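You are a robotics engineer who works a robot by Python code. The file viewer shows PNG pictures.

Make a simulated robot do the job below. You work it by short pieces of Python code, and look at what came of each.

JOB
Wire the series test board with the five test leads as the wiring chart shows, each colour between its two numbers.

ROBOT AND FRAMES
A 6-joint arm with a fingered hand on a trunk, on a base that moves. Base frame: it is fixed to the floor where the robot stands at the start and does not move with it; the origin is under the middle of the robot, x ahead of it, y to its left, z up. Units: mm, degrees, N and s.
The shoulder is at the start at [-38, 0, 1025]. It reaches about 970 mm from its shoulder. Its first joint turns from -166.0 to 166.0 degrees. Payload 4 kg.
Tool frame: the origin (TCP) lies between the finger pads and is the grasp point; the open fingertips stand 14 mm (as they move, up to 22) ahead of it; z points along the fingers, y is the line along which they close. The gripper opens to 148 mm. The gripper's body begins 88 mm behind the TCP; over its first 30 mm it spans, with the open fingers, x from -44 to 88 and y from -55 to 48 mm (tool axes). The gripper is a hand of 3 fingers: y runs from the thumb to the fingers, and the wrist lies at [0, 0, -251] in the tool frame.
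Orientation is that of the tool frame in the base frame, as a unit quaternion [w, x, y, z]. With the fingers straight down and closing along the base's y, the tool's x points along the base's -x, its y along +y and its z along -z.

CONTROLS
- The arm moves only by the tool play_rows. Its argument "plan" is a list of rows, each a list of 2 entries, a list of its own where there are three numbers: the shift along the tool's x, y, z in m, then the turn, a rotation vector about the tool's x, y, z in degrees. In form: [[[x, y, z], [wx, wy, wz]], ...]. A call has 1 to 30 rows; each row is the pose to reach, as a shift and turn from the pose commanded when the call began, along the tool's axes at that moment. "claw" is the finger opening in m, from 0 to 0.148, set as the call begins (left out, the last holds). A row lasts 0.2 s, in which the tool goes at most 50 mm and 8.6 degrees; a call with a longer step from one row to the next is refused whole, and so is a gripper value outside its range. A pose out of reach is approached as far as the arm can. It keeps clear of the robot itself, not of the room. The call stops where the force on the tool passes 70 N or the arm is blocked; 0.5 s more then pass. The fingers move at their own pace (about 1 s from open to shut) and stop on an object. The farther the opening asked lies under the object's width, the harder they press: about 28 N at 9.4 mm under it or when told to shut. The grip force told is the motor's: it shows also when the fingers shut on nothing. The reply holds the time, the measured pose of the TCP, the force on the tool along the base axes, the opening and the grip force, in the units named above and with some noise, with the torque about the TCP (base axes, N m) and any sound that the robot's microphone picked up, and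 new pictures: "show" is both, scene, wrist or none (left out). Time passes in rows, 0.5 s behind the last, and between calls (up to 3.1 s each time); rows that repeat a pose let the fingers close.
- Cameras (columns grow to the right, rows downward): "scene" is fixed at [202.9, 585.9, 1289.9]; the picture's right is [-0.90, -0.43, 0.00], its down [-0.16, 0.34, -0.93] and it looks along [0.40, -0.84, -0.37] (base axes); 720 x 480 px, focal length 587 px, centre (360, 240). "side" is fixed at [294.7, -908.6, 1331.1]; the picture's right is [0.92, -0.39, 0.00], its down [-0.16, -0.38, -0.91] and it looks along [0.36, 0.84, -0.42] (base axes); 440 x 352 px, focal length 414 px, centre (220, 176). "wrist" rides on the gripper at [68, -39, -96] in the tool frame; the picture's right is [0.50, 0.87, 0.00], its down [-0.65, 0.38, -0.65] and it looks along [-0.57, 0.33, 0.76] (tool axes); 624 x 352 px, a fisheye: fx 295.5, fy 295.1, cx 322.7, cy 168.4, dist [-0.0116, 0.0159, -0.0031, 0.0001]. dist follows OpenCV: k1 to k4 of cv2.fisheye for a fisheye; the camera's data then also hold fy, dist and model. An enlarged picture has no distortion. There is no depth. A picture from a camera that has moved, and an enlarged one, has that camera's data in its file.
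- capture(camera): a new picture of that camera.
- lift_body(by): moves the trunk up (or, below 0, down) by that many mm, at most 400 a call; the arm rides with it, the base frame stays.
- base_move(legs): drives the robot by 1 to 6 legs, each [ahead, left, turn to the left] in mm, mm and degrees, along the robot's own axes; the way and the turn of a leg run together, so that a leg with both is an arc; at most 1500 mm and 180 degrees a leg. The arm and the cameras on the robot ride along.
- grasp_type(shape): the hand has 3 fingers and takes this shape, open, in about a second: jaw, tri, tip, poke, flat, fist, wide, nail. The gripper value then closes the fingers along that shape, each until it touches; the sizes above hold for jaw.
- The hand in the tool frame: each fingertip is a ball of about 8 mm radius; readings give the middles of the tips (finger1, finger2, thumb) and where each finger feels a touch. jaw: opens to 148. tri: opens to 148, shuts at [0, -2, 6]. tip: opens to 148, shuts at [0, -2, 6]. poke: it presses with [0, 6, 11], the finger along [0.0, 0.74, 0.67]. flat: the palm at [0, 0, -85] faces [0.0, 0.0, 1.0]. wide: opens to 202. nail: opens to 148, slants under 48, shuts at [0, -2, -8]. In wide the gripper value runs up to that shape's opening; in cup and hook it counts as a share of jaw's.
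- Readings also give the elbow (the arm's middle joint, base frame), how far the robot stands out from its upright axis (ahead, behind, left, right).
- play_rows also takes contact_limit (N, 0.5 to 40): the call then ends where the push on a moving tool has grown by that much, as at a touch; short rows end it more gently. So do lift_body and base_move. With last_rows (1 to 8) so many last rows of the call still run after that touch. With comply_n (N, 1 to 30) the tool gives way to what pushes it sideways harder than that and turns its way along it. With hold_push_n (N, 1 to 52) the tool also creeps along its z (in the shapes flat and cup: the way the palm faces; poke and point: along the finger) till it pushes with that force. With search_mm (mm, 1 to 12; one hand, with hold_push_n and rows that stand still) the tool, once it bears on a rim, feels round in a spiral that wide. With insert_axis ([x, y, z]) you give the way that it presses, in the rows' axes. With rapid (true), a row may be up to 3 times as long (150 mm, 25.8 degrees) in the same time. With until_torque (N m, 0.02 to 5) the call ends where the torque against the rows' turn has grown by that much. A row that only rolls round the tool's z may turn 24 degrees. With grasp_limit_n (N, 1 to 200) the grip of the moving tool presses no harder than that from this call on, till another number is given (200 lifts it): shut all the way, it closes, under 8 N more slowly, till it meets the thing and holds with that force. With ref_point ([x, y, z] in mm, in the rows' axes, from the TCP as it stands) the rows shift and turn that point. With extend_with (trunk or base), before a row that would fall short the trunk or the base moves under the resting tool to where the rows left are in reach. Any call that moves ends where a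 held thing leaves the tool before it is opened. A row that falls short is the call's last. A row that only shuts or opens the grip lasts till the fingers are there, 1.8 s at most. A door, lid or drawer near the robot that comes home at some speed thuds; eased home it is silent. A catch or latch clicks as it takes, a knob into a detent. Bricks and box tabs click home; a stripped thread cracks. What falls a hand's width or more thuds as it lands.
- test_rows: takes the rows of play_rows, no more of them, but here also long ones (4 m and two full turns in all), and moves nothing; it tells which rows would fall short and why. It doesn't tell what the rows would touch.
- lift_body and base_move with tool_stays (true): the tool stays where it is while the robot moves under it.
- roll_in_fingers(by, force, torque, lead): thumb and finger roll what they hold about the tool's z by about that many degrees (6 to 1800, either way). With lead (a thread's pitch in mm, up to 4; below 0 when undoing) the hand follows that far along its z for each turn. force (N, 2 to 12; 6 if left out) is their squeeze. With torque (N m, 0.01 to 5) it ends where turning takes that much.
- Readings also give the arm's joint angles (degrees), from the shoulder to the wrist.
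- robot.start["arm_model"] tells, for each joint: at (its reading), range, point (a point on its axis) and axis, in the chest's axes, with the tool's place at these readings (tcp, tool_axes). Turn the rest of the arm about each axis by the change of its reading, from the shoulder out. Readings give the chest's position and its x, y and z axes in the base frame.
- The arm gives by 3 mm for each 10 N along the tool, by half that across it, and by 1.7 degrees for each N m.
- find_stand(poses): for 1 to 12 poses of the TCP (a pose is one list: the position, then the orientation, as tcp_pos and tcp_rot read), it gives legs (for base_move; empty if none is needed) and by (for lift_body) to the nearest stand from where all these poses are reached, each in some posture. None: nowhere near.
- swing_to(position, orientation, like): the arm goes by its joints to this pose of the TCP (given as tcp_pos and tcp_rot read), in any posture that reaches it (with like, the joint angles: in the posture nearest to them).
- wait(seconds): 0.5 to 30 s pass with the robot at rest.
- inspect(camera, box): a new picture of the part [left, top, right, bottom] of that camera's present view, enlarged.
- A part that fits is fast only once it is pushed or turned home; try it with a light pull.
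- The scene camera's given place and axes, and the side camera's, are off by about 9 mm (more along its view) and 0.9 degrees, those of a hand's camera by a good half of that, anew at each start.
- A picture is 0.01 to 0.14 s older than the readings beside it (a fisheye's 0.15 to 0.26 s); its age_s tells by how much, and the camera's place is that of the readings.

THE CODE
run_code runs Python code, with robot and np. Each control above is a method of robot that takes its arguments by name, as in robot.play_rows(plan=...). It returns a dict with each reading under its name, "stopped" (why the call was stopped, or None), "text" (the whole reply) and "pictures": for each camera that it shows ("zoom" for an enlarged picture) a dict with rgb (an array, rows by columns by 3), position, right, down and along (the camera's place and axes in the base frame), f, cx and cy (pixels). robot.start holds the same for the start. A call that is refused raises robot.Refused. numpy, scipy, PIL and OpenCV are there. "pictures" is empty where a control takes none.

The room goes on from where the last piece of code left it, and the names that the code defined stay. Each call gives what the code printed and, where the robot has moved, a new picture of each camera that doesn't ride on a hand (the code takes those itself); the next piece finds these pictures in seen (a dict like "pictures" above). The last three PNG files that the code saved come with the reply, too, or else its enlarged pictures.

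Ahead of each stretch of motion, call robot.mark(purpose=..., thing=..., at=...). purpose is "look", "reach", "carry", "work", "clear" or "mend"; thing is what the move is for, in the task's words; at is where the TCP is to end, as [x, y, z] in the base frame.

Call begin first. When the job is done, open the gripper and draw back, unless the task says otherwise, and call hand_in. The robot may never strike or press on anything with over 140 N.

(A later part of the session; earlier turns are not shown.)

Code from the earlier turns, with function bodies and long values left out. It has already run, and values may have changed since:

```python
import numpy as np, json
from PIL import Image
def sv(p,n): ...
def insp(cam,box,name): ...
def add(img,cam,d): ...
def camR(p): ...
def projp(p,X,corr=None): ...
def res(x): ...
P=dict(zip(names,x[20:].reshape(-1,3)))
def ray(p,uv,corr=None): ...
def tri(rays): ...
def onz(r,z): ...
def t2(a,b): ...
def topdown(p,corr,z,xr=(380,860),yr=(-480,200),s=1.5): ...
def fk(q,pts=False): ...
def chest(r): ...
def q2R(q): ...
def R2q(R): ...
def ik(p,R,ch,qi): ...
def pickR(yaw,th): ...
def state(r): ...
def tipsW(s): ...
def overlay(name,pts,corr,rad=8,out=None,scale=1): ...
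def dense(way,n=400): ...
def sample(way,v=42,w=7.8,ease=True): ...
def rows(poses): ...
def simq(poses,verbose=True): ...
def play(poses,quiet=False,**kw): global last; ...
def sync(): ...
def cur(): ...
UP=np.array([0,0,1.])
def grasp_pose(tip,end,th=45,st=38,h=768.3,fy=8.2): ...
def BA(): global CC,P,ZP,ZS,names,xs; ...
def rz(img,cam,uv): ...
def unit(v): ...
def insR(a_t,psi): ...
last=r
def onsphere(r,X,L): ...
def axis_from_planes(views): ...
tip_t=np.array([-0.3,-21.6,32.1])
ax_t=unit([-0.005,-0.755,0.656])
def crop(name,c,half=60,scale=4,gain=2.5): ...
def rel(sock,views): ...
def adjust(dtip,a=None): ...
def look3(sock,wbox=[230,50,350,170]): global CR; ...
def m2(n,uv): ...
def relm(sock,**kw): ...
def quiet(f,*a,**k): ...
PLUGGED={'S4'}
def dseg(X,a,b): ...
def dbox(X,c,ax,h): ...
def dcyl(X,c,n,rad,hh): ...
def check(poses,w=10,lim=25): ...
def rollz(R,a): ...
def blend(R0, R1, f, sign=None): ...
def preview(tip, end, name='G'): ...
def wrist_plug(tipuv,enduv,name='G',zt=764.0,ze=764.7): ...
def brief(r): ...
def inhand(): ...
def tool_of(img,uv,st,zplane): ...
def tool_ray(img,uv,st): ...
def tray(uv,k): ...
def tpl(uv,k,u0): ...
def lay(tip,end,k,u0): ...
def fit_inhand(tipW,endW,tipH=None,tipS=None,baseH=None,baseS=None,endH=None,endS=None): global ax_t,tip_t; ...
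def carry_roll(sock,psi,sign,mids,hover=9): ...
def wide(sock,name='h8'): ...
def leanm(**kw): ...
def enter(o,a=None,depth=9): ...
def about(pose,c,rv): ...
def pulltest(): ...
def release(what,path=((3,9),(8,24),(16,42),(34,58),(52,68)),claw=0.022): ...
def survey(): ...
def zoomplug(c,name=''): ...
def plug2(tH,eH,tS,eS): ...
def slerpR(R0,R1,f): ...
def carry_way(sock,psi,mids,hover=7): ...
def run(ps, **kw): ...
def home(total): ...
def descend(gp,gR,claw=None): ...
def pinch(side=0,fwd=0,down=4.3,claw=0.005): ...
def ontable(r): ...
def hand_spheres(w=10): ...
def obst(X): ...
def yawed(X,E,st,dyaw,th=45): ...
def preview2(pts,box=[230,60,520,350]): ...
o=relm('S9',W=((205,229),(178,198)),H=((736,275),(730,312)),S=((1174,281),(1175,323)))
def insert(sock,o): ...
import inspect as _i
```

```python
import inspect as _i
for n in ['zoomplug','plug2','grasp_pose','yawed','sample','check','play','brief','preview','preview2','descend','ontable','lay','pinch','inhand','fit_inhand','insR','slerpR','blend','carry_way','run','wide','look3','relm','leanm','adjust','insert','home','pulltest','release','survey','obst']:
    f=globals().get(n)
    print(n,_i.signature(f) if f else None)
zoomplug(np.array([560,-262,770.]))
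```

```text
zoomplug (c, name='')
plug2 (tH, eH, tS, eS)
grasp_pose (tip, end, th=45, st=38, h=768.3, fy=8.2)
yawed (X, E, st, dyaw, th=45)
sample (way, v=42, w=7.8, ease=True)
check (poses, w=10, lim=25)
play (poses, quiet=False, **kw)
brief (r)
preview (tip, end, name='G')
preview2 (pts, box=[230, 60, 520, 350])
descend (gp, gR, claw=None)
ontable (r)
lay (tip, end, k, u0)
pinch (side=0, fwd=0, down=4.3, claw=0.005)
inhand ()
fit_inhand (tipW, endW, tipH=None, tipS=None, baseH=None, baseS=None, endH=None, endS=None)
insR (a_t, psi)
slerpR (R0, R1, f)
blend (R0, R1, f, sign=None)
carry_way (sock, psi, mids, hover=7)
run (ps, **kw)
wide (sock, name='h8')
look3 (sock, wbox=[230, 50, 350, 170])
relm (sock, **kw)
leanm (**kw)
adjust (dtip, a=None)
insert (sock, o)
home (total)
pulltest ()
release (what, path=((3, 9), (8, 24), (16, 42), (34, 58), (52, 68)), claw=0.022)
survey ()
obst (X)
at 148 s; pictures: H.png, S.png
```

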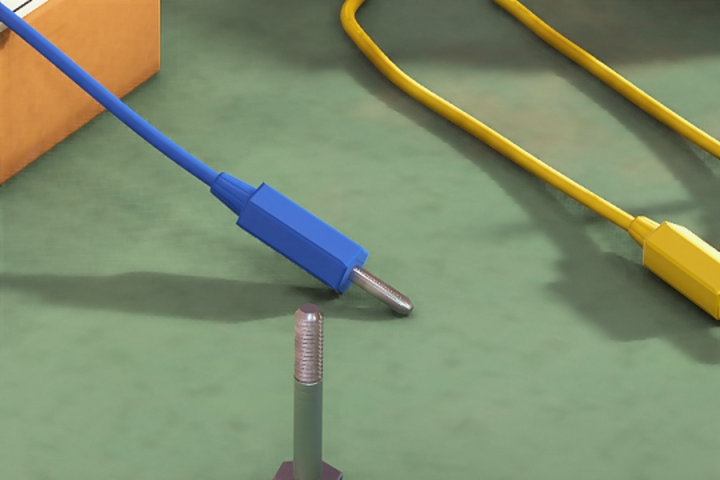

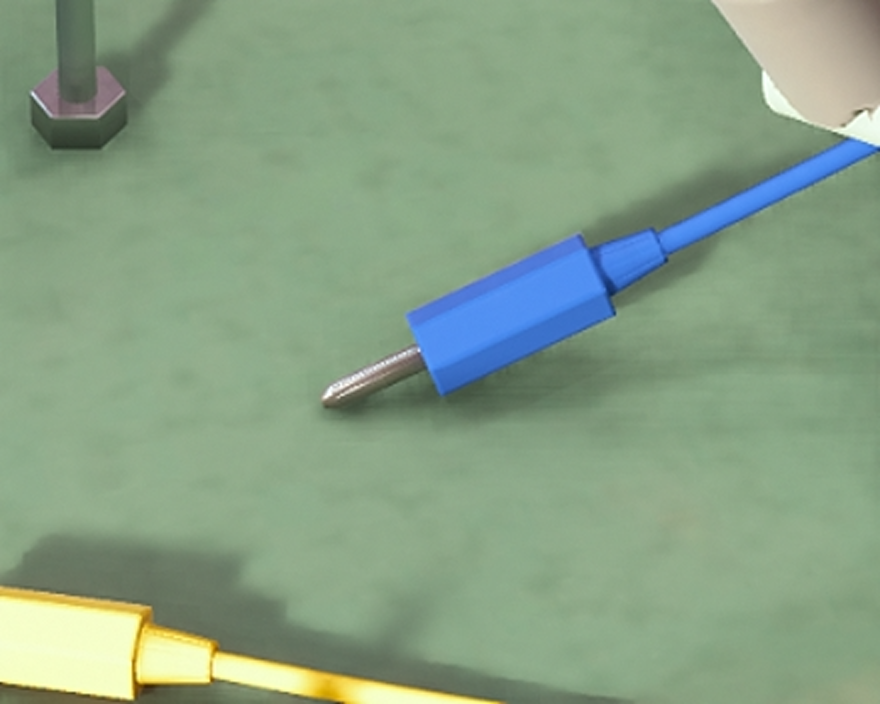

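```python
X,E=plug2((413,311),(216,182),(322,404),(662,243))
print(X,E,np.linalg.norm(E-X),np.degrees(np.arcsin((E-X)[2]/np.linalg.norm(E-X))),np.degrees(np.arctan2(*(X-E)[1::-1])))
import dis
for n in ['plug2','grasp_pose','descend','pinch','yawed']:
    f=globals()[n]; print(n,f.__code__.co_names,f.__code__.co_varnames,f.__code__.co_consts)
dis.dis(grasp_pose)
```

```text
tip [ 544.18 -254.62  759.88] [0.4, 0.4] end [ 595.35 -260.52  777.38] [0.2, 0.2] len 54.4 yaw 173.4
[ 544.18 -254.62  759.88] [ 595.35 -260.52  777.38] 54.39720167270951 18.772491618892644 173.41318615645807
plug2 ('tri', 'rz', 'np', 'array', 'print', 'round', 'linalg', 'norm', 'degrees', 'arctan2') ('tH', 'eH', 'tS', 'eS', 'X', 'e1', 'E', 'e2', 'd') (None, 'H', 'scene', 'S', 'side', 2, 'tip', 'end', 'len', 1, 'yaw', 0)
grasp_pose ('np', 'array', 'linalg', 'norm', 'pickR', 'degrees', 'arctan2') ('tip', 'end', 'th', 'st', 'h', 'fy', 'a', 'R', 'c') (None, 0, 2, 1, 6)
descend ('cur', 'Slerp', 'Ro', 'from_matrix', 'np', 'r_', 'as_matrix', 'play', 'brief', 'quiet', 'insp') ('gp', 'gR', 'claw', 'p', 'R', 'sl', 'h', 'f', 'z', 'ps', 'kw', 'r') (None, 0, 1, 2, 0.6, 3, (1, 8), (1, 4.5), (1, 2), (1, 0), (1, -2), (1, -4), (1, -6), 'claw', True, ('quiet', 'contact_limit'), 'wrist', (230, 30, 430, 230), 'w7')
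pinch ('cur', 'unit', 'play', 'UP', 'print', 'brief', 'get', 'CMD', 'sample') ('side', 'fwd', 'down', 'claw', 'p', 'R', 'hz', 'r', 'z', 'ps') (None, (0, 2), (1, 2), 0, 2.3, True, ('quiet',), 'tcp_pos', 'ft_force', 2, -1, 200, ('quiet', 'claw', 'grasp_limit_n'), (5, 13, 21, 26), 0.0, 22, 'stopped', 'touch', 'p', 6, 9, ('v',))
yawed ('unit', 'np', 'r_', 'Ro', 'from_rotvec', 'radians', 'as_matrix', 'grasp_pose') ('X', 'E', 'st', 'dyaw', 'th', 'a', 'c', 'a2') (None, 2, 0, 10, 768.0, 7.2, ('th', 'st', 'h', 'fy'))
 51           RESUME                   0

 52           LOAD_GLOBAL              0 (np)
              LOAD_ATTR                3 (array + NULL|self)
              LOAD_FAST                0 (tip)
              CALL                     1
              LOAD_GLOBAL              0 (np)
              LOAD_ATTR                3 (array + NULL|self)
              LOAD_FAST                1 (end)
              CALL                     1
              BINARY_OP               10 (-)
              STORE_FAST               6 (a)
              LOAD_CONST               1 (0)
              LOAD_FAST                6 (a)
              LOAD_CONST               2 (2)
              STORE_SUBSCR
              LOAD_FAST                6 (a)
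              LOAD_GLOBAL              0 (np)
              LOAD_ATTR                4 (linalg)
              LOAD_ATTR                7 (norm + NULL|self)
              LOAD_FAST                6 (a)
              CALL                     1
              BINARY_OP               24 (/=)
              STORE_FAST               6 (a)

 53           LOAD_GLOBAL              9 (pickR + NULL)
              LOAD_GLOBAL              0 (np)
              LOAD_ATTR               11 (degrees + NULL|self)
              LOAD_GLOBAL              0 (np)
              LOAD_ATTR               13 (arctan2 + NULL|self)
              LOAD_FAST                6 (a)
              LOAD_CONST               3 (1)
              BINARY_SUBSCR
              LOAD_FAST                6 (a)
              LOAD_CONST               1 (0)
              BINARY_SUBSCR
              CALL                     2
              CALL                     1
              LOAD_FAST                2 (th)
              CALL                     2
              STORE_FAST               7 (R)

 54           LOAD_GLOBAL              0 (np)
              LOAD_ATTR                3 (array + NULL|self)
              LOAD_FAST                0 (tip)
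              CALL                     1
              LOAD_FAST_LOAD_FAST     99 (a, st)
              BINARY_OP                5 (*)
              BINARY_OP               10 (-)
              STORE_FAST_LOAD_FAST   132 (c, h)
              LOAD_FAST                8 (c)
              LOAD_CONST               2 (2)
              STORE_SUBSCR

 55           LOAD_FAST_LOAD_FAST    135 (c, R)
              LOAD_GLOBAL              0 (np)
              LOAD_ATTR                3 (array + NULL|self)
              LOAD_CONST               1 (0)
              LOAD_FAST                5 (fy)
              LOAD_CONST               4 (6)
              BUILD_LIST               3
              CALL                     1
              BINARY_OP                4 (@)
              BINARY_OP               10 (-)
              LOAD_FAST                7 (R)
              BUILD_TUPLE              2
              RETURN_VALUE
at 148 s; pictures: none, as the robot has not moved
```

```python
print(pickR(173.4,30))
a=unit(X-E); c=X-a*37.5; print('grip point',c)
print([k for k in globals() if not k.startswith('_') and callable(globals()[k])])
print(last['text'] if 'text' in last else last.keys())
```

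```text
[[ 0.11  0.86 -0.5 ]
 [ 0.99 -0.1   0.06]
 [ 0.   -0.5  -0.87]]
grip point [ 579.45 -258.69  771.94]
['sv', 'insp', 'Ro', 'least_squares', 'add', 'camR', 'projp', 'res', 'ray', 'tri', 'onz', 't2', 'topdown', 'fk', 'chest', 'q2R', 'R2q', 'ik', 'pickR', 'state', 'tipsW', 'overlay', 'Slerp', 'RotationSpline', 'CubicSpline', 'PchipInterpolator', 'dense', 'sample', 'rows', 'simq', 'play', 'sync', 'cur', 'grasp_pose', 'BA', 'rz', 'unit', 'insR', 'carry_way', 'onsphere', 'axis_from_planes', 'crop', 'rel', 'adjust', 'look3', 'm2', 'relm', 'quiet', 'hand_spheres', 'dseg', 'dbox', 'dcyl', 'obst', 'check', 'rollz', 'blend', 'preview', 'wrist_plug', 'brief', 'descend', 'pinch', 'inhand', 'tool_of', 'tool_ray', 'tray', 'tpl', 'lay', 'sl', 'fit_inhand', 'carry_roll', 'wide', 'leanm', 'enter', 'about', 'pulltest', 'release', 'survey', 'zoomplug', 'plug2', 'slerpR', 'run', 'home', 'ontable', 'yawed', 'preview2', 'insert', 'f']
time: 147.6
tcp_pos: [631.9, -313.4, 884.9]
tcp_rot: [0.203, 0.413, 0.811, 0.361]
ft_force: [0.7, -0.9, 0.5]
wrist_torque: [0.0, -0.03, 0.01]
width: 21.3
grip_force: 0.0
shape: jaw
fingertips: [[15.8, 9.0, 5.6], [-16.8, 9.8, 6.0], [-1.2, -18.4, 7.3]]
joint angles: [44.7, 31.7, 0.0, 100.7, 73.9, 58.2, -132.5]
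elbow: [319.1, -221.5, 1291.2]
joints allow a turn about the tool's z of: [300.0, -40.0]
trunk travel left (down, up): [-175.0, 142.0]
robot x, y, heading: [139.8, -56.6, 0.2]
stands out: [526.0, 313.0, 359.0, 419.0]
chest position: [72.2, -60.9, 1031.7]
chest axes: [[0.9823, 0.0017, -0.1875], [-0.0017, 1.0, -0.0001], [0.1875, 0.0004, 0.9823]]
at 148 s; pictures: none, as the robot has not moved
```

```python
yaw=np.degrees(np.arctan2(a[1],a[0]))
gR=pickR(yaw,26.5); c=X-a*38+np.array([0,0,0.3]); gp=c-gR@np.array([0,7.2,6])
print(gp,c)
p,R=cur()
nrm=unit(np.cross(gR[:,0],a)); nrm=nrm if nrm[2]>0 else -nrm; print(nrm)
way=[(p,R),(np.array([600,-290,872.]),slerpR(R,gR,0.45)),(gp+nrm*42,slerpR(R,gR,0.92)),(gp+nrm*17,gR)]
ps=sample(way,v=30,w=7.4); print(len(ps))
check(ps+[(gp,gR)],28,30)
```

```text
[ 576.18 -258.31  780.99] [ 579.92 -258.74  772.4 ]
[-0.32  0.04  0.95]
13
n 14 qmin [  20.   24.   74.   -3.   45. -128.    0.] qmax [ 44.  47. 102.  71.  76. -13.   0.] step [ 3.  5.  6. 10.  6. 14.  0.] 
 qend [ 20.1  46.6  73.5  -2.5  75.5 -12.7   0. ]
{'strip': (23.2, 'finger', 13)}
at 148 s; pictures: none, as the robot has not moved
```

```python
robot.mark(purpose='reach',thing='second plug of the blue test lead',at=[float(v) for v in gp.round()])
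r=play(ps+[ps[-1]],claw=0.026,quiet=True); brief(r)
preview2([X,X-a*16,X-a*44,E])
```

```text
cmd-meas [ 1.85  1.02 -1.32] [-0.07 -0.19  0.25]
{'stopped': None, 'tcp_pos': [568.9, -258.7, 798.4], 'ft_force': [0.5, 0.2, -0.6], 'width': 26.1, 'grip_force': 0.0, 'fingertips': [[17.6, 10.4, 5.8], [-18.0, 11.4, 6.4], [-0.3, -21.3, 5.9]], 'touch': None, 'heard': None}
at 151 s; pictures: scene, side, G.png
```

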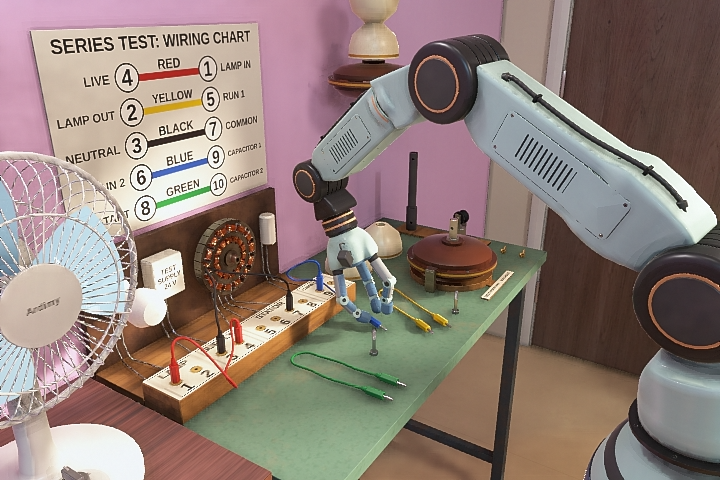

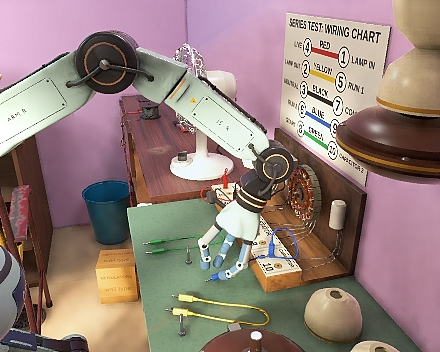

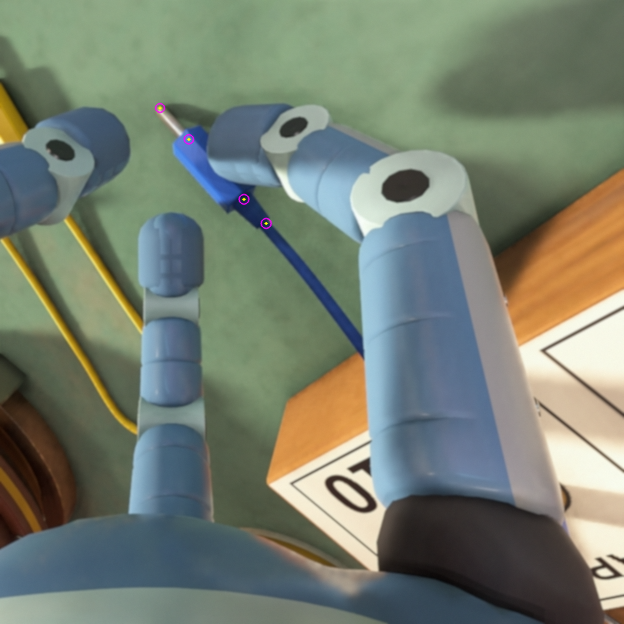

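```python
p,R=cur()
tg=gp+np.array([1.2,0.7,-1.0])
ps=[(p+(tg-p)*f,gR) for f in (0.3,0.6,0.85,1.0,1.0)]
r=play(ps,quiet=True); brief(r)
preview2([X,X-a*16,X-a*44,E],box=[230,30,430,230])
zoomplug(c)
print(np.array(r['tcp_pos'])-gp)
```

```text
cmd-meas [1.28 0.49 0.29] [-0.07 -0.19  0.25]
{'stopped': None, 'tcp_pos': [576.1, -258.1, 779.7], 'ft_force': [0.4, 0.5, 0.2], 'width': 26.1, 'grip_force': 0.1, 'fingertips': [[17.6, 10.4, 5.8], [-18.0, 11.4, 6.4], [-0.3, -21.3, 5.9]], 'touch': None, 'heard': None}
[-0.08  0.21 -1.29]
at 152 s; pictures: scene, side, G.png, H.png, S.png
```

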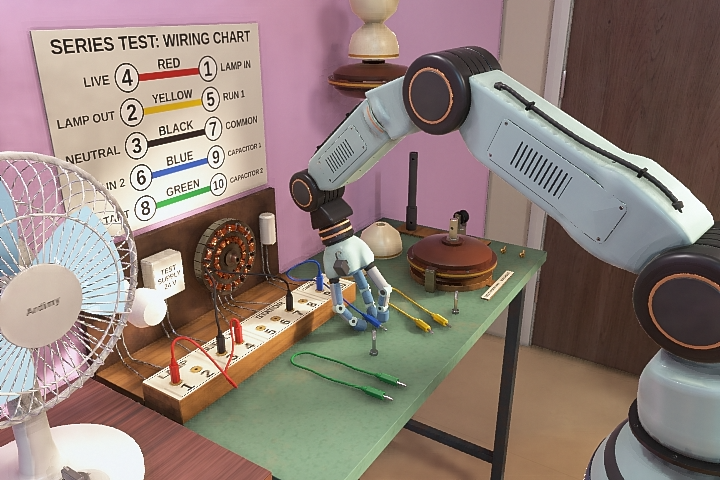

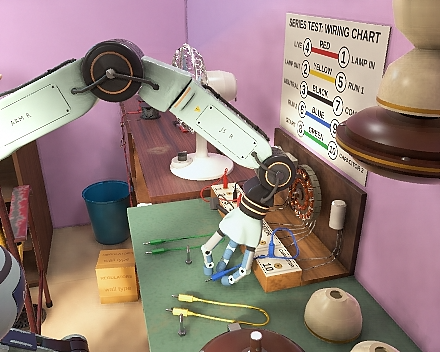

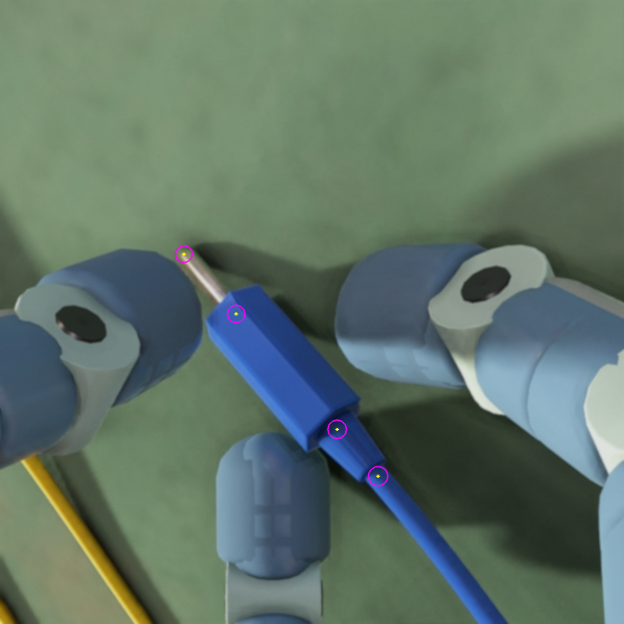

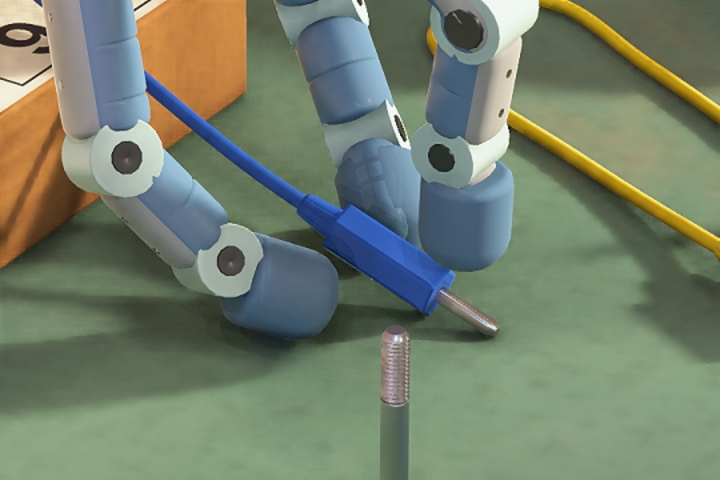

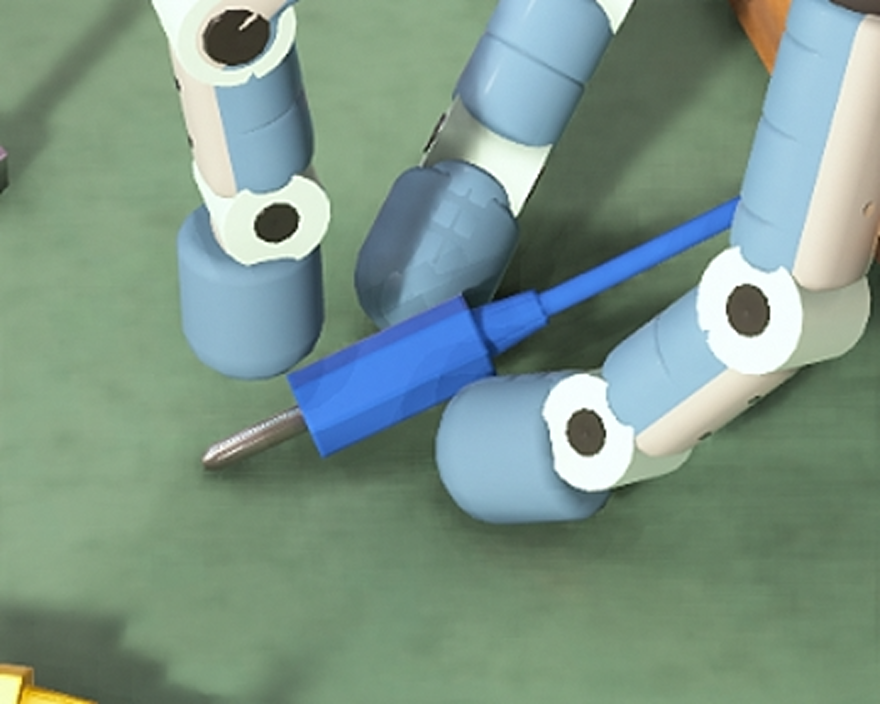

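```python
robot.mark(purpose='reach',thing='second plug of the blue test lead',at=[float(v) for v in gp.round()])
p,R=cur()
p2=p+np.array([-0.3,0,1.5])
r=play([(p2,R)]*3,quiet=True,claw=0.005,grasp_limit_n=200); brief(r)
preview2([X,X-a*16,X-a*44,E],box=[230,30,430,230])
zoomplug(c)
```

```text
cmd-meas [ 2.68  0.09 -1.11] [-0.1  -0.19  0.1 ]
{'stopped': None, 'tcp_pos': [574.4, -257.7, 782.6], 'ft_force': [-0.3, 0.5, 2.6], 'width': 13.7, 'grip_force': 25.6, 'fingertips': [[11.0, 6.2, 4.3], [-9.7, 0.8, 3.2], [0.1, -6.5, 1.8]], 'touch': [[5.7, 4.1, 5.4], [-4.8, 1.8, 4.9], [0.9, -3.5, 6.8]], 'heard': None}
at 153 s; pictures: scene, side, G.png, H.png, S.png
```

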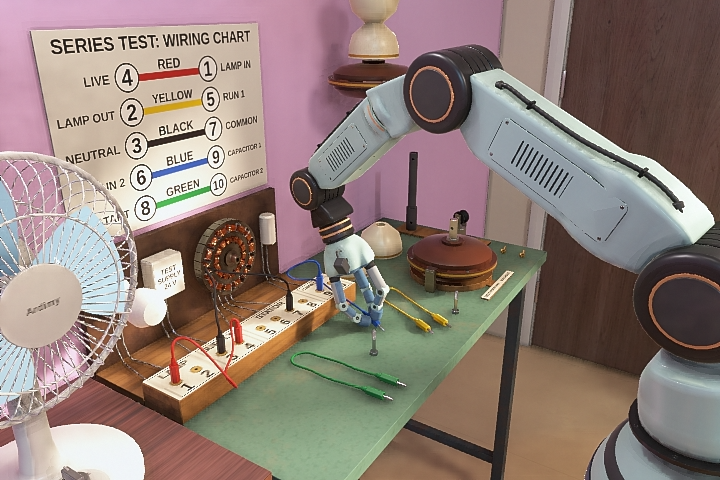

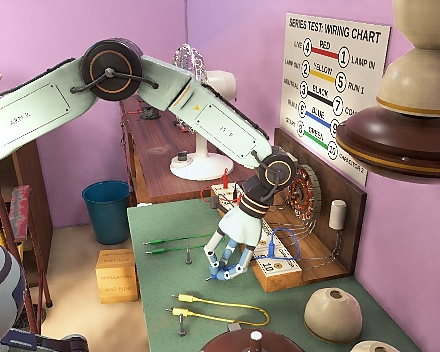

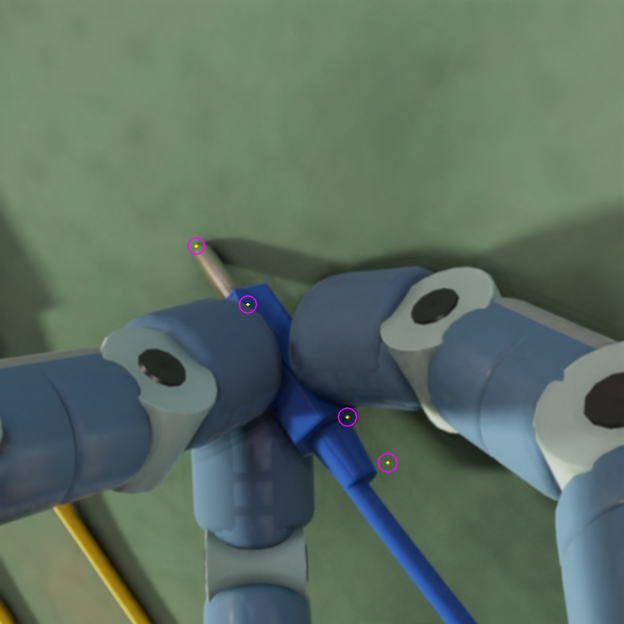

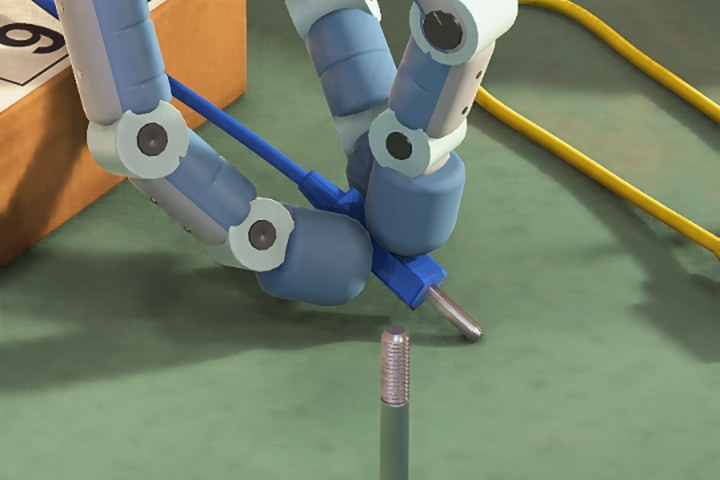

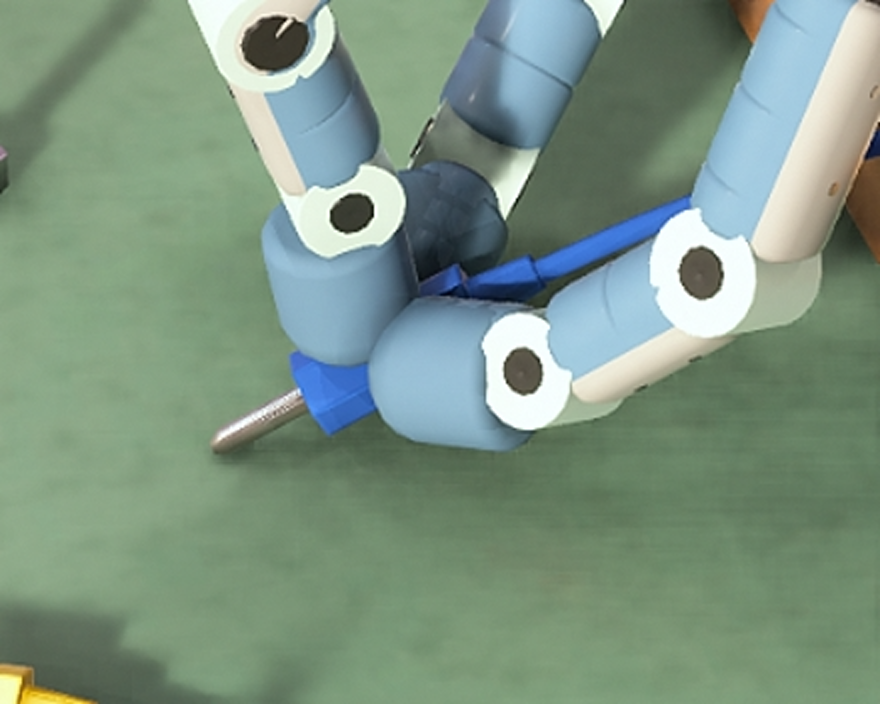

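```python
robot.mark(purpose='carry',thing='second plug of the blue test lead, to socket 6',at=[690,-160,840])
p,R=cur()
r=play([(p+UP*z,R) for z in (5,13,22,30,34)],quiet=True,claw=0.0,grasp_limit_n=22); brief(r)
inhand()
```

```text
cmd-meas [ 2.28 -0.41 -1.91] [ 0.02 -0.12  0.24]
{'stopped': None, 'tcp_pos': [574.8, -257.2, 817.4], 'ft_force': [-0.2, -0.5, -0.4], 'width': 12.2, 'grip_force': 21.7, 'fingertips': [[11.4, 5.1, 4.3], [-8.7, 2.9, 2.1], [0.1, -6.5, 1.8]], 'touch': [[7.0, 4.5, 3.9], [-3.4, 3.1, 2.6], [0.5, -1.6, 4.5]], 'heard': None}
at 154 s; pictures: scene, side, W.png, H.png, S.png
```

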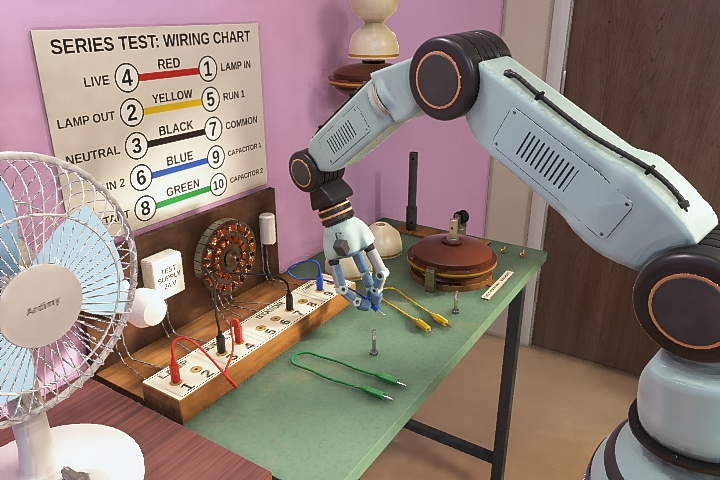

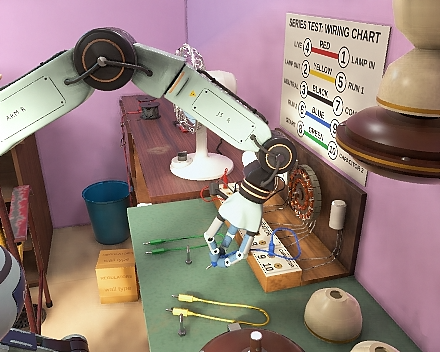

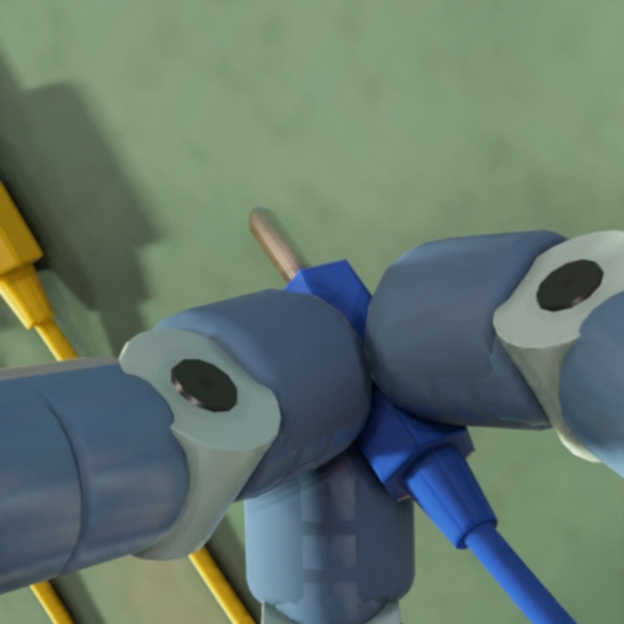

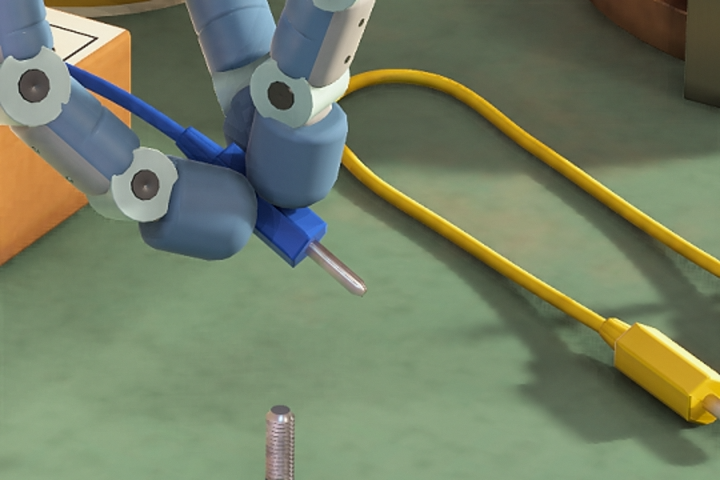

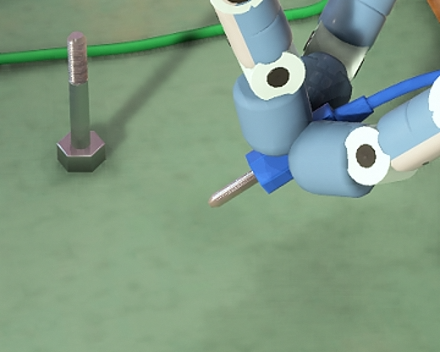

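```python
fit_inhand((254,210),(480,535),tipH=(366,294),baseH=(311,249),tipS=(210,205),baseS=(254,177))
print(tip_t,ax_t)
fit_inhand((254,210),(480,535),tipH=(366,294),baseH=(311,249),tipS=(210,205),baseS=(254,177),endH=(180,138),endS=(371,102))
print(tip_t,ax_t)
wide('S8')
```

```text
tip [  0.79 -13.61  34.25] axis [ 0.02 -0.59  0.81] phi 35.8 station 34.4 dw [ 0.18  1.38 -2.53] rms 0.98
[  0.79 -13.61  34.25] [ 0.02 -0.59  0.81]
tip [  0.65 -13.58  34.12] axis [ 0.   -0.58  0.82] phi 35.3 station 34.3 dw [ 0.41  1.57 -2.56] rms 1.2
[  0.65 -13.58  34.12] [ 0.   -0.58  0.82]
at 154 s; pictures: h8.png
```

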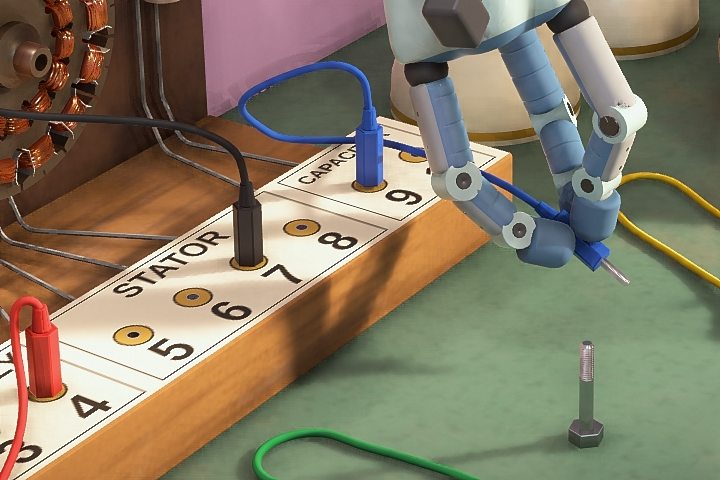

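```python
sock='S6'
for psi in (20,30,38,45,55):
    R1=insR(ax_t,psi); p1=P[sock]+UP*6.5-R1@tip_t
    print(psi); check([(p1,R1),(p1-UP*23,R1)],12,30)
psi=38
R1=insR(ax_t,psi); p1=P[sock]+UP*6.5-R1@tip_t
p,R=cur()
way=[(p,R),(np.array([600,-260,875.]),slerpR(R,R1,0.25)),(np.array([645,-245,918.]),slerpR(R,R1,0.55)),(np.array([688,-185,905.]),slerpR(R,R1,0.88)),(p1+UP*22,R1),(p1,R1)]
ps=sample(way,v=26,w=6); print(len(ps),p1)
check(ps,12,30)
```

```text
20
n 2 qmin [  17.   26.  109.   78.   23. -114.    0.] qmax [  17.   28.  109.   85.   24. -107.    0.] step [0. 3. 0. 6. 1. 7. 0.] 
 qend [  17.2   28.5  108.7   84.5   23.1 -113.9    0. ]
{'strip': (-5.1, 'finger', 1), 'plugS7': (-1.1, 'finger', 1)}
30
n 2 qmin [  19.   28.  105.   70.   30. -114.    0.] qmax [  20.   30.  105.   74.   31. -109.    0.] step [0. 3. 0. 4. 1. 5. 0.] 
 qend [  19.5   30.4  104.8   74.3   30.3 -113.7    0. ]
{'strip': (-5.1, 'finger', 1), 'plugS7': (3.5, 'finger', 1)}
38
n 2 qmin [  21.   30.  101.   64.   36. -115.    0.] qmax [  21.   32.  101.   68.   37. -111.    0.] step [0. 3. 0. 3. 1. 4. 0.] 
 qend [  20.9   32.2  100.9   67.5   36.2 -114.5    0. ]
{'strip': (-5.1, 'finger', 1), 'plugS7': (7.5, 'finger', 1)}
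45
n 2 qmin [  22.   32.   97.   60.   41. -116.    0.] qmax [  22.   34.   97.   62.   43. -113.    0.] step [0. 2. 0. 2. 1. 3. 0.] 
 qend [  21.8   34.1   97.1   62.3   41.3 -115.7    0. ]
{'strip': (-5.1, 'finger', 1), 'plugS7': (5.6, 'finger', 1)}
55
n 2 qmin [  23.   35.   91.   54.   49. -118.    0.] qmax [  23.   37.   91.   56.   50. -115.    0.] step [0. 2. 0. 2. 1. 2. 0.] 
 qend [  22.7   37.    90.9   55.7   48.7 -117.8    0. ]
{'strip': (-5.1, 'finger', 1), 'plugS7': (-0.2, 'finger', 1)}
16 [ 700.37 -152.92  841.22]
n 16 qmin [  21.   24.   75.   -2.   37. -111.    0.] qmax [ 25.  41. 101.  64.  77. -15.   0.] step [ 1.  4.  3.  9.  4. 11.  0.] 
 qend [  21.1   29.7  100.9   64.3   37.3 -110.7    0. ]
{'strip': (17.9, 'finger', 15), 'plugS7': (10.0, 'finger', 15)}
at 154 s; pictures: none, as the robot has not moved
```

```python
psi=40
R1=insR(ax_t,psi); p1=P[sock]+UP*6.5-R1@tip_t
way=[(p,R),(np.array([600,-260,875.]),slerpR(R,R1,0.25)),(np.array([645,-245,918.]),slerpR(R,R1,0.55)),(np.array([688,-185,905.]),slerpR(R,R1,0.88)),(p1+UP*22,R1),(p1,R1)]
ps=sample(way,v=24,w=5.6); print(len(ps),p1)
robot.mark(purpose='carry',thing='second plug of the blue test lead, to socket 6',at=[float(v) for v in p1.round()])
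run(ps+[ps[-1]])
wide(sock); look3(sock)
```

```text
17 [ 700.58 -153.14  841.22]
cmd-meas [ 0.05 -0.    0.07] [0. 0. 0.]
{'stopped': 'stopped in row 7: the held thing left the tool; the commanded pose is now the measured one', 'tcp_pos': [606.0, -258.2, 888.3], 'ft_force': [-0.3, 0.0, -0.2], 'width': 0.0, 'grip_force': 3.4, 'fingertips': [[8.3, 4.3, 6.7], [-4.7, 4.9, 5.6], [-0.1, -7.7, 6.7]], 'touch': None, 'heard': None}
Traceback (most recent call last):
  File "code111", line 7, in <module>
    wide(sock); look3(sock)
                ~~~~~^^^^^^
  File "code37", line 18, in look3
    with contextlib.redirect_stdout(io.StringIO()): A.append(crop(n,c,h,sc,gain=2.0))
                                                             ~~~~^^^^^^^^^^^^^^^^^^^
  File "code35", line 6, in crop
    a=cv2.resize(a,None,fx=scale,fy=scale,interpolation=cv2.INTER_CUBIC)
cv2.error: OpenCV(4.12.0) /io/opencv/modules/imgproc/src/resize.cpp:4208: error: (-215:Assertion failed) !ssize.empty() in function 'resize'
at 156 s; pictures: scene, side, h8.png
```

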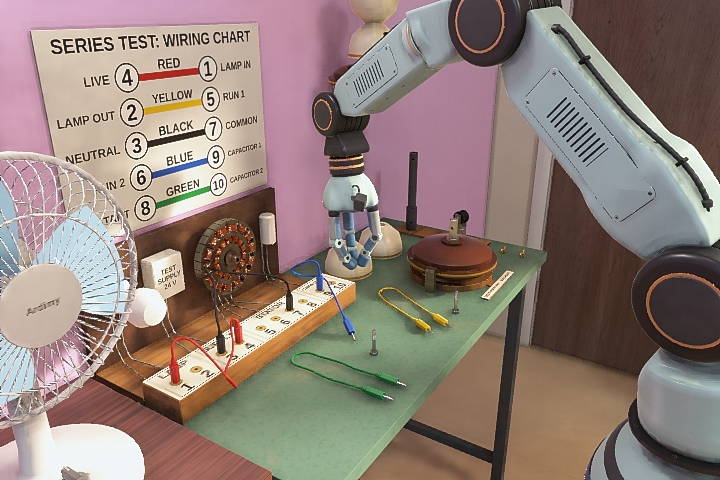

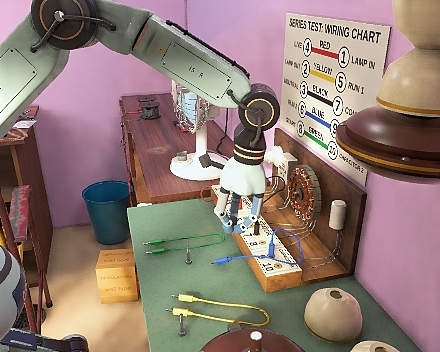

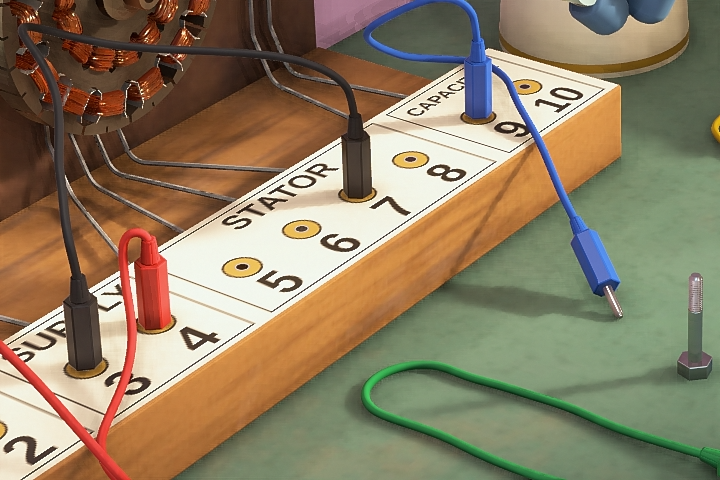

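```python
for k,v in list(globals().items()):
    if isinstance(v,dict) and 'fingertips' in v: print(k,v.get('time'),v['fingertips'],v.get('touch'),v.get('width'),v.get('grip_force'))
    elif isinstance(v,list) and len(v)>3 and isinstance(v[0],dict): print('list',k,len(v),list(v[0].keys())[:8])
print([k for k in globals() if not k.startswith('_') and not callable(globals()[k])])
zoomplug(np.array([590,-220,775.]))
```

```text
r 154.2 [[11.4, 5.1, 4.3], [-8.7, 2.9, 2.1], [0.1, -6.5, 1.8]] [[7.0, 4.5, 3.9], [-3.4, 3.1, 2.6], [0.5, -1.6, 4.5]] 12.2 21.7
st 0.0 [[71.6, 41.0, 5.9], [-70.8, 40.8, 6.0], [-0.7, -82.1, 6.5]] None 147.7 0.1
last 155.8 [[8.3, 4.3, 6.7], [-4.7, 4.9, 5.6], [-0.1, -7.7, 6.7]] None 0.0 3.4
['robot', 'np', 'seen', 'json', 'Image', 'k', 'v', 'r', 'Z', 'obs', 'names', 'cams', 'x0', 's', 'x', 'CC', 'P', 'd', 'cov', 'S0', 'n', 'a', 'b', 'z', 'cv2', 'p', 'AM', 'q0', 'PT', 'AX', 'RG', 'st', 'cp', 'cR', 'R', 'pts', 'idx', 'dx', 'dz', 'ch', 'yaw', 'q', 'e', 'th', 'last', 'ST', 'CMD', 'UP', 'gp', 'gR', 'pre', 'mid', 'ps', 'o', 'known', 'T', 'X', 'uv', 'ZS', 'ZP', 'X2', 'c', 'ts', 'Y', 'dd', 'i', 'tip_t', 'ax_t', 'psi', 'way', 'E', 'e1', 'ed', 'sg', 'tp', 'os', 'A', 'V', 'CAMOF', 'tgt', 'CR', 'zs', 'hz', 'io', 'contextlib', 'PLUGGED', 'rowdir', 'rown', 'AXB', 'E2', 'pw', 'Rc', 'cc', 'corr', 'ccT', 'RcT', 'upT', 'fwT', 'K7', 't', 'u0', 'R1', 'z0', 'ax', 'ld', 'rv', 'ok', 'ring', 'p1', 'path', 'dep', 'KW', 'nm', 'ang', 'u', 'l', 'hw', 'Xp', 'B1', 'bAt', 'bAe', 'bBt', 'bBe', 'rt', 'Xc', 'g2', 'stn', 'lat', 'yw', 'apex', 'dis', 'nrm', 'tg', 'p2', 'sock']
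at 156 s; pictures: H.png, S.png
```

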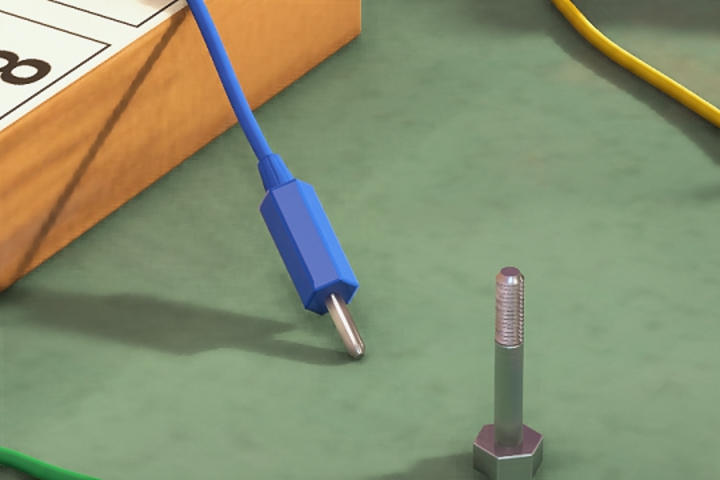

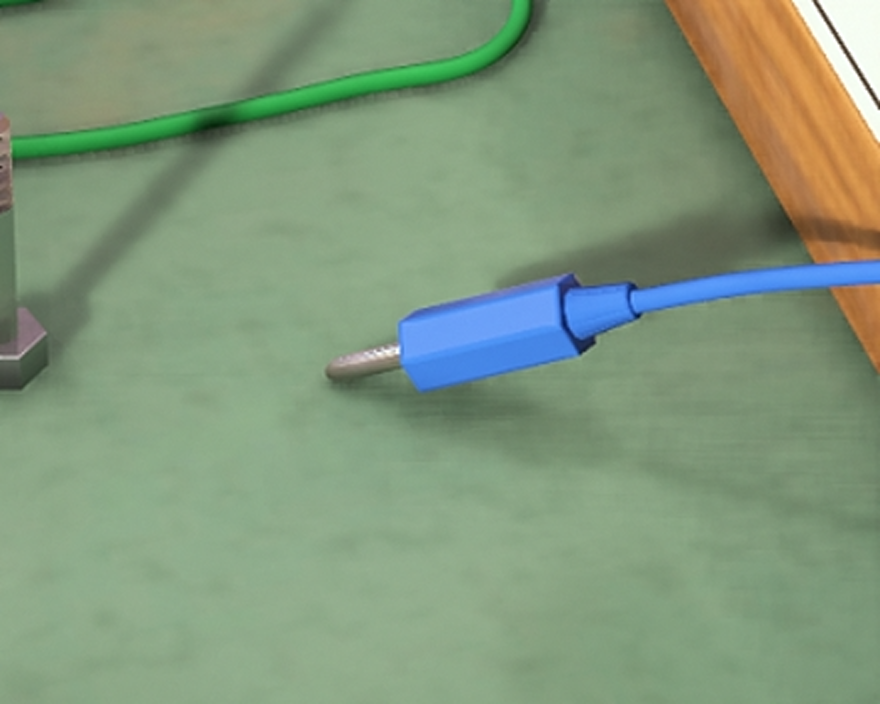

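```python
X,E=plug2((359,357),(270,158),(326,373),(637,300))
a=unit(X-E); print('slant',np.degrees(np.arcsin(-a[2])))
dis.dis(pinch)
dis.dis(hand_spheres)
```

```text
STORE_FAST               8 (z)
                RERAISE                  0
ExceptionTable:
  L1 to L4 -> L10 [4]
  L5 to L8 -> L11 [2]
  2           RESUME                   0

  3           LOAD_CONST               1 (8)
              LOAD_FAST                0 (w)
              LOAD_CONST               2 (2)
              BINARY_OP               11 (/)
              BINARY_OP                0 (+)
              STORE_FAST               1 (r)
              BUILD_LIST               0
              STORE_FAST               2 (S)

  4           LOAD_CONST               3 ((30, 150, 270))
              GET_ITER
      L1:     FOR_ITER               243 (to L6)
              STORE_FAST               3 (ang)

  5           LOAD_GLOBAL              0 (np)
              LOAD_ATTR                3 (array + NULL|self)
              LOAD_GLOBAL              0 (np)
              LOAD_ATTR                5 (cos + NULL|self)
              LOAD_GLOBAL              0 (np)
              LOAD_ATTR                7 (radians + NULL|self)
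              LOAD_FAST                3 (ang)
              CALL                     1
              CALL                     1
              LOAD_GLOBAL              0 (np)
              LOAD_ATTR                9 (sin + NULL|self)
              LOAD_GLOBAL              0 (np)
              LOAD_ATTR                7 (radians + NULL|self)
              LOAD_FAST                3 (ang)
              CALL                     1
              CALL                     1
              LOAD_CONST               4 (0)
              BUILD_LIST               3
              CALL                     1
              STORE_FAST               4 (u)

  6           LOAD_FAST_LOAD_FAST     65 (u, r)
              LOAD_CONST               5 (1.5)
              BINARY_OP                0 (+)
              BINARY_OP                5 (*)
              BUILD_LIST               0
              LOAD_CONST               6 ((0, 0, 6))
              LIST_EXTEND              1
              BINARY_OP                0 (+)
              LOAD_FAST_LOAD_FAST     65 (u, r)
              LOAD_CONST               7 (13.5)
              BINARY_OP                0 (+)
              BINARY_OP                5 (*)
              BUILD_LIST               0
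              LOAD_CONST               8 ((0, 0, -10))
              LIST_EXTEND              1
              BINARY_OP                0 (+)
              LOAD_FAST_LOAD_FAST     65 (u, r)
              LOAD_CONST               9 (0.4)
              BINARY_OP                5 (*)
              LOAD_CONST              10 (42)
              BINARY_OP                0 (+)
              BINARY_OP                5 (*)
              BUILD_LIST               0
              LOAD_CONST              11 ((0, 0, -40))
              LIST_EXTEND              1
              BINARY_OP                0 (+)
              LOAD_FAST                4 (u)
              LOAD_CONST              12 (38)
              BINARY_OP                5 (*)
              BUILD_LIST               0
              LOAD_CONST              13 ((0, 0, -82))
              LIST_EXTEND              1
              BINARY_OP                0 (+)
              BUILD_LIST               4
              STORE_FAST               5 (pts)

  7           LOAD_GLOBAL             11 (zip + NULL)
              LOAD_FAST                5 (pts)
              LOAD_CONST               0 (None)
              LOAD_CONST              14 (-1)
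              BINARY_SLICE
              LOAD_FAST                5 (pts)
              LOAD_CONST              15 (1)
              LOAD_CONST               0 (None)
              BINARY_SLICE
              LOAD_CONST              16 ((10.5, 11, 13))
              CALL                     3
              GET_ITER
      L2:     FOR_ITER                42 (to L5)
              UNPACK_SEQUENCE          3
              STORE_FAST_STORE_FAST  103 (a, b)
              STORE_FAST               8 (rad)

  8           LOAD_CONST              17 ((0, 0.25, 0.5, 0.75))
              GET_ITER
      L3:     FOR_ITER                30 (to L4)
              STORE_FAST_LOAD_FAST   146 (f, S)
              LOAD_ATTR               13 (append + NULL|self)
              LOAD_FAST_LOAD_FAST    103 (a, b)
              LOAD_FAST                6 (a)
              BINARY_OP               10 (-)
              LOAD_FAST                9 (f)
              BINARY_OP                5 (*)
              BINARY_OP                0 (+)
              LOAD_FAST                8 (rad)
              LOAD_CONST              18 ('finger')
              BUILD_TUPLE              3
              CALL                     1
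              POP_TOP
              JUMP_BACKWARD           32 (to L3)
      L4:     END_FOR
              POP_TOP
              JUMP_BACKWARD           44 (to L2)

  7   L5:     END_FOR
              POP_TOP

  9           LOAD_FAST                2 (S)
              LOAD_ATTR               13 (append + NULL|self)
              LOAD_FAST                4 (u)
              LOAD_CONST              19 (28)
              BINARY_OP                5 (*)
              BUILD_LIST               0
              LOAD_CONST              20 ((0, 0, -102))
              LIST_EXTEND              1
              BINARY_OP                0 (+)
              LOAD_CONST              21 (22)
              LOAD_CONST              22 ('palm')
              BUILD_TUPLE              3
              CALL                     1
              POP_TOP
              JUMP_BACKWARD          245 (to L1)

  4   L6:     END_FOR
              POP_TOP

 10           LOAD_FAST                2 (S)
              LOAD_GLOBAL              0 (np)
              LOAD_ATTR                3 (array + NULL|self)
              BUILD_LIST               0
              LOAD_CONST              23 ((0, 0, -120.0))
              LIST_EXTEND              1
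              CALL                     1
              LOAD_CONST              12 (38)
              LOAD_CONST              22 ('palm')
              BUILD_TUPLE              3
              LOAD_GLOBAL              0 (np)
              LOAD_ATTR                3 (array + NULL|self)
              BUILD_LIST               0
              LOAD_CONST              24 ((0, 0, -160.0))
              LIST_EXTEND              1
              CALL                     1
              LOAD_CONST              25 (36)
              LOAD_CONST              26 ('wrist')
              BUILD_TUPLE              3
              LOAD_GLOBAL              0 (np)
              LOAD_ATTR                3 (array + NULL|self)
              BUILD_LIST               0
              LOAD_CONST              27 ((0, 0, -205.0))
              LIST_EXTEND              1
              CALL                     1
              LOAD_CONST              28 (48)
              LOAD_CONST              26 ('wrist')
              BUILD_TUPLE              3
              LOAD_GLOBAL              0 (np)
              LOAD_ATTR                3 (array + NULL|self)
              BUILD_LIST               0
              LOAD_CONST              29 ((0, 0, -251.0))
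              LIST_EXTEND              1
              CALL                     1
              LOAD_CONST              30 (55)
              LOAD_CONST              26 ('wrist')
              BUILD_TUPLE              3
              LOAD_GLOBAL              0 (np)
              LOAD_ATTR                3 (array + NULL|self)
              BUILD_LIST               0
              LOAD_CONST              31 ((76, -44, -108.0))
              LIST_EXTEND              1
              CALL                     1
              LOAD_CONST              21 (22)
              LOAD_CONST              32 ('cam')
              BUILD_TUPLE              3
              BUILD_LIST               5
              BINARY_OP               13 (+=)
              STORE_FAST               2 (S)

 11           LOAD_FAST                2 (S)
              RETURN_VALUE
at 156 s; pictures: none, as the robot has not moved
```

```python
print(X,E,a,'slant',np.degrees(np.arcsin(-a[2])),'yaw',np.degrees(np.arctan2(a[1],a[0])))
import os,time
print(os.getcwd())
fs=sorted([f for f in os.listdir('.') if f.endswith('.png')],key=os.path.getmtime)
print(fs)
Image.open('m.png').save('cmp1.png'); Image.open('W.png').save('cmp2.png')
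```

```text
[ 579.99 -198.83  759.65] [ 617.58 -230.79  783.68] [-0.69  0.58 -0.44] slant 25.964008533062064 yaw 139.63430706477237
/workdir/runs/start0
['z1.png', 'z2.png', 'z3.png', 's1.png', 's2.png', 's3.png', 'a1.png', 'a2.png', 'a3.png', 'b1.png', 'b2.png', 'w0.png', 'c1.png', 'c2.png', 'c3.png', 'c4.png', 'c5.png', 'w1.png', 'tmp.png', 'td.png', 'hand.png', 'pl.png', 'w2.png', 's4.png', 'w3.png', 'h1.png', 'h2.png', 'w4.png', 'h3.png', 'w5.png', 'w6.png', 'w9.png', 'h9.png', 's9.png', 'h5.png', 'w10.png', 'h10.png', 'w8.png', 'o1.png', 'o2.png', 's8.png', 'o3.png', 'o1b.png', 'o2b.png', 'o3b.png', 'K.png', 'G2.png', 'S2.png', 'H2.png', 'W2.png', 'W3.png', 'H3.png', 'F1.png', 'F2.png', 'S3.png', 'h4.png', 'w7.png', 'w.png', 'm.png', 'h11.png', 's11.png', 'G.png', 'h8.png', 'H.png', 'S.png']
Traceback (most recent call last):
  File "code114", line 6, in <module>
    Image.open('m.png').save('cmp1.png'); Image.open('W.png').save('cmp2.png')
                                          ~~~~~~~~~~^^^^^^^^^
FileNotFoundError: [Errno 2] No such file or directory: 'W.png'
at 156 s; pictures: cmp1.png
```

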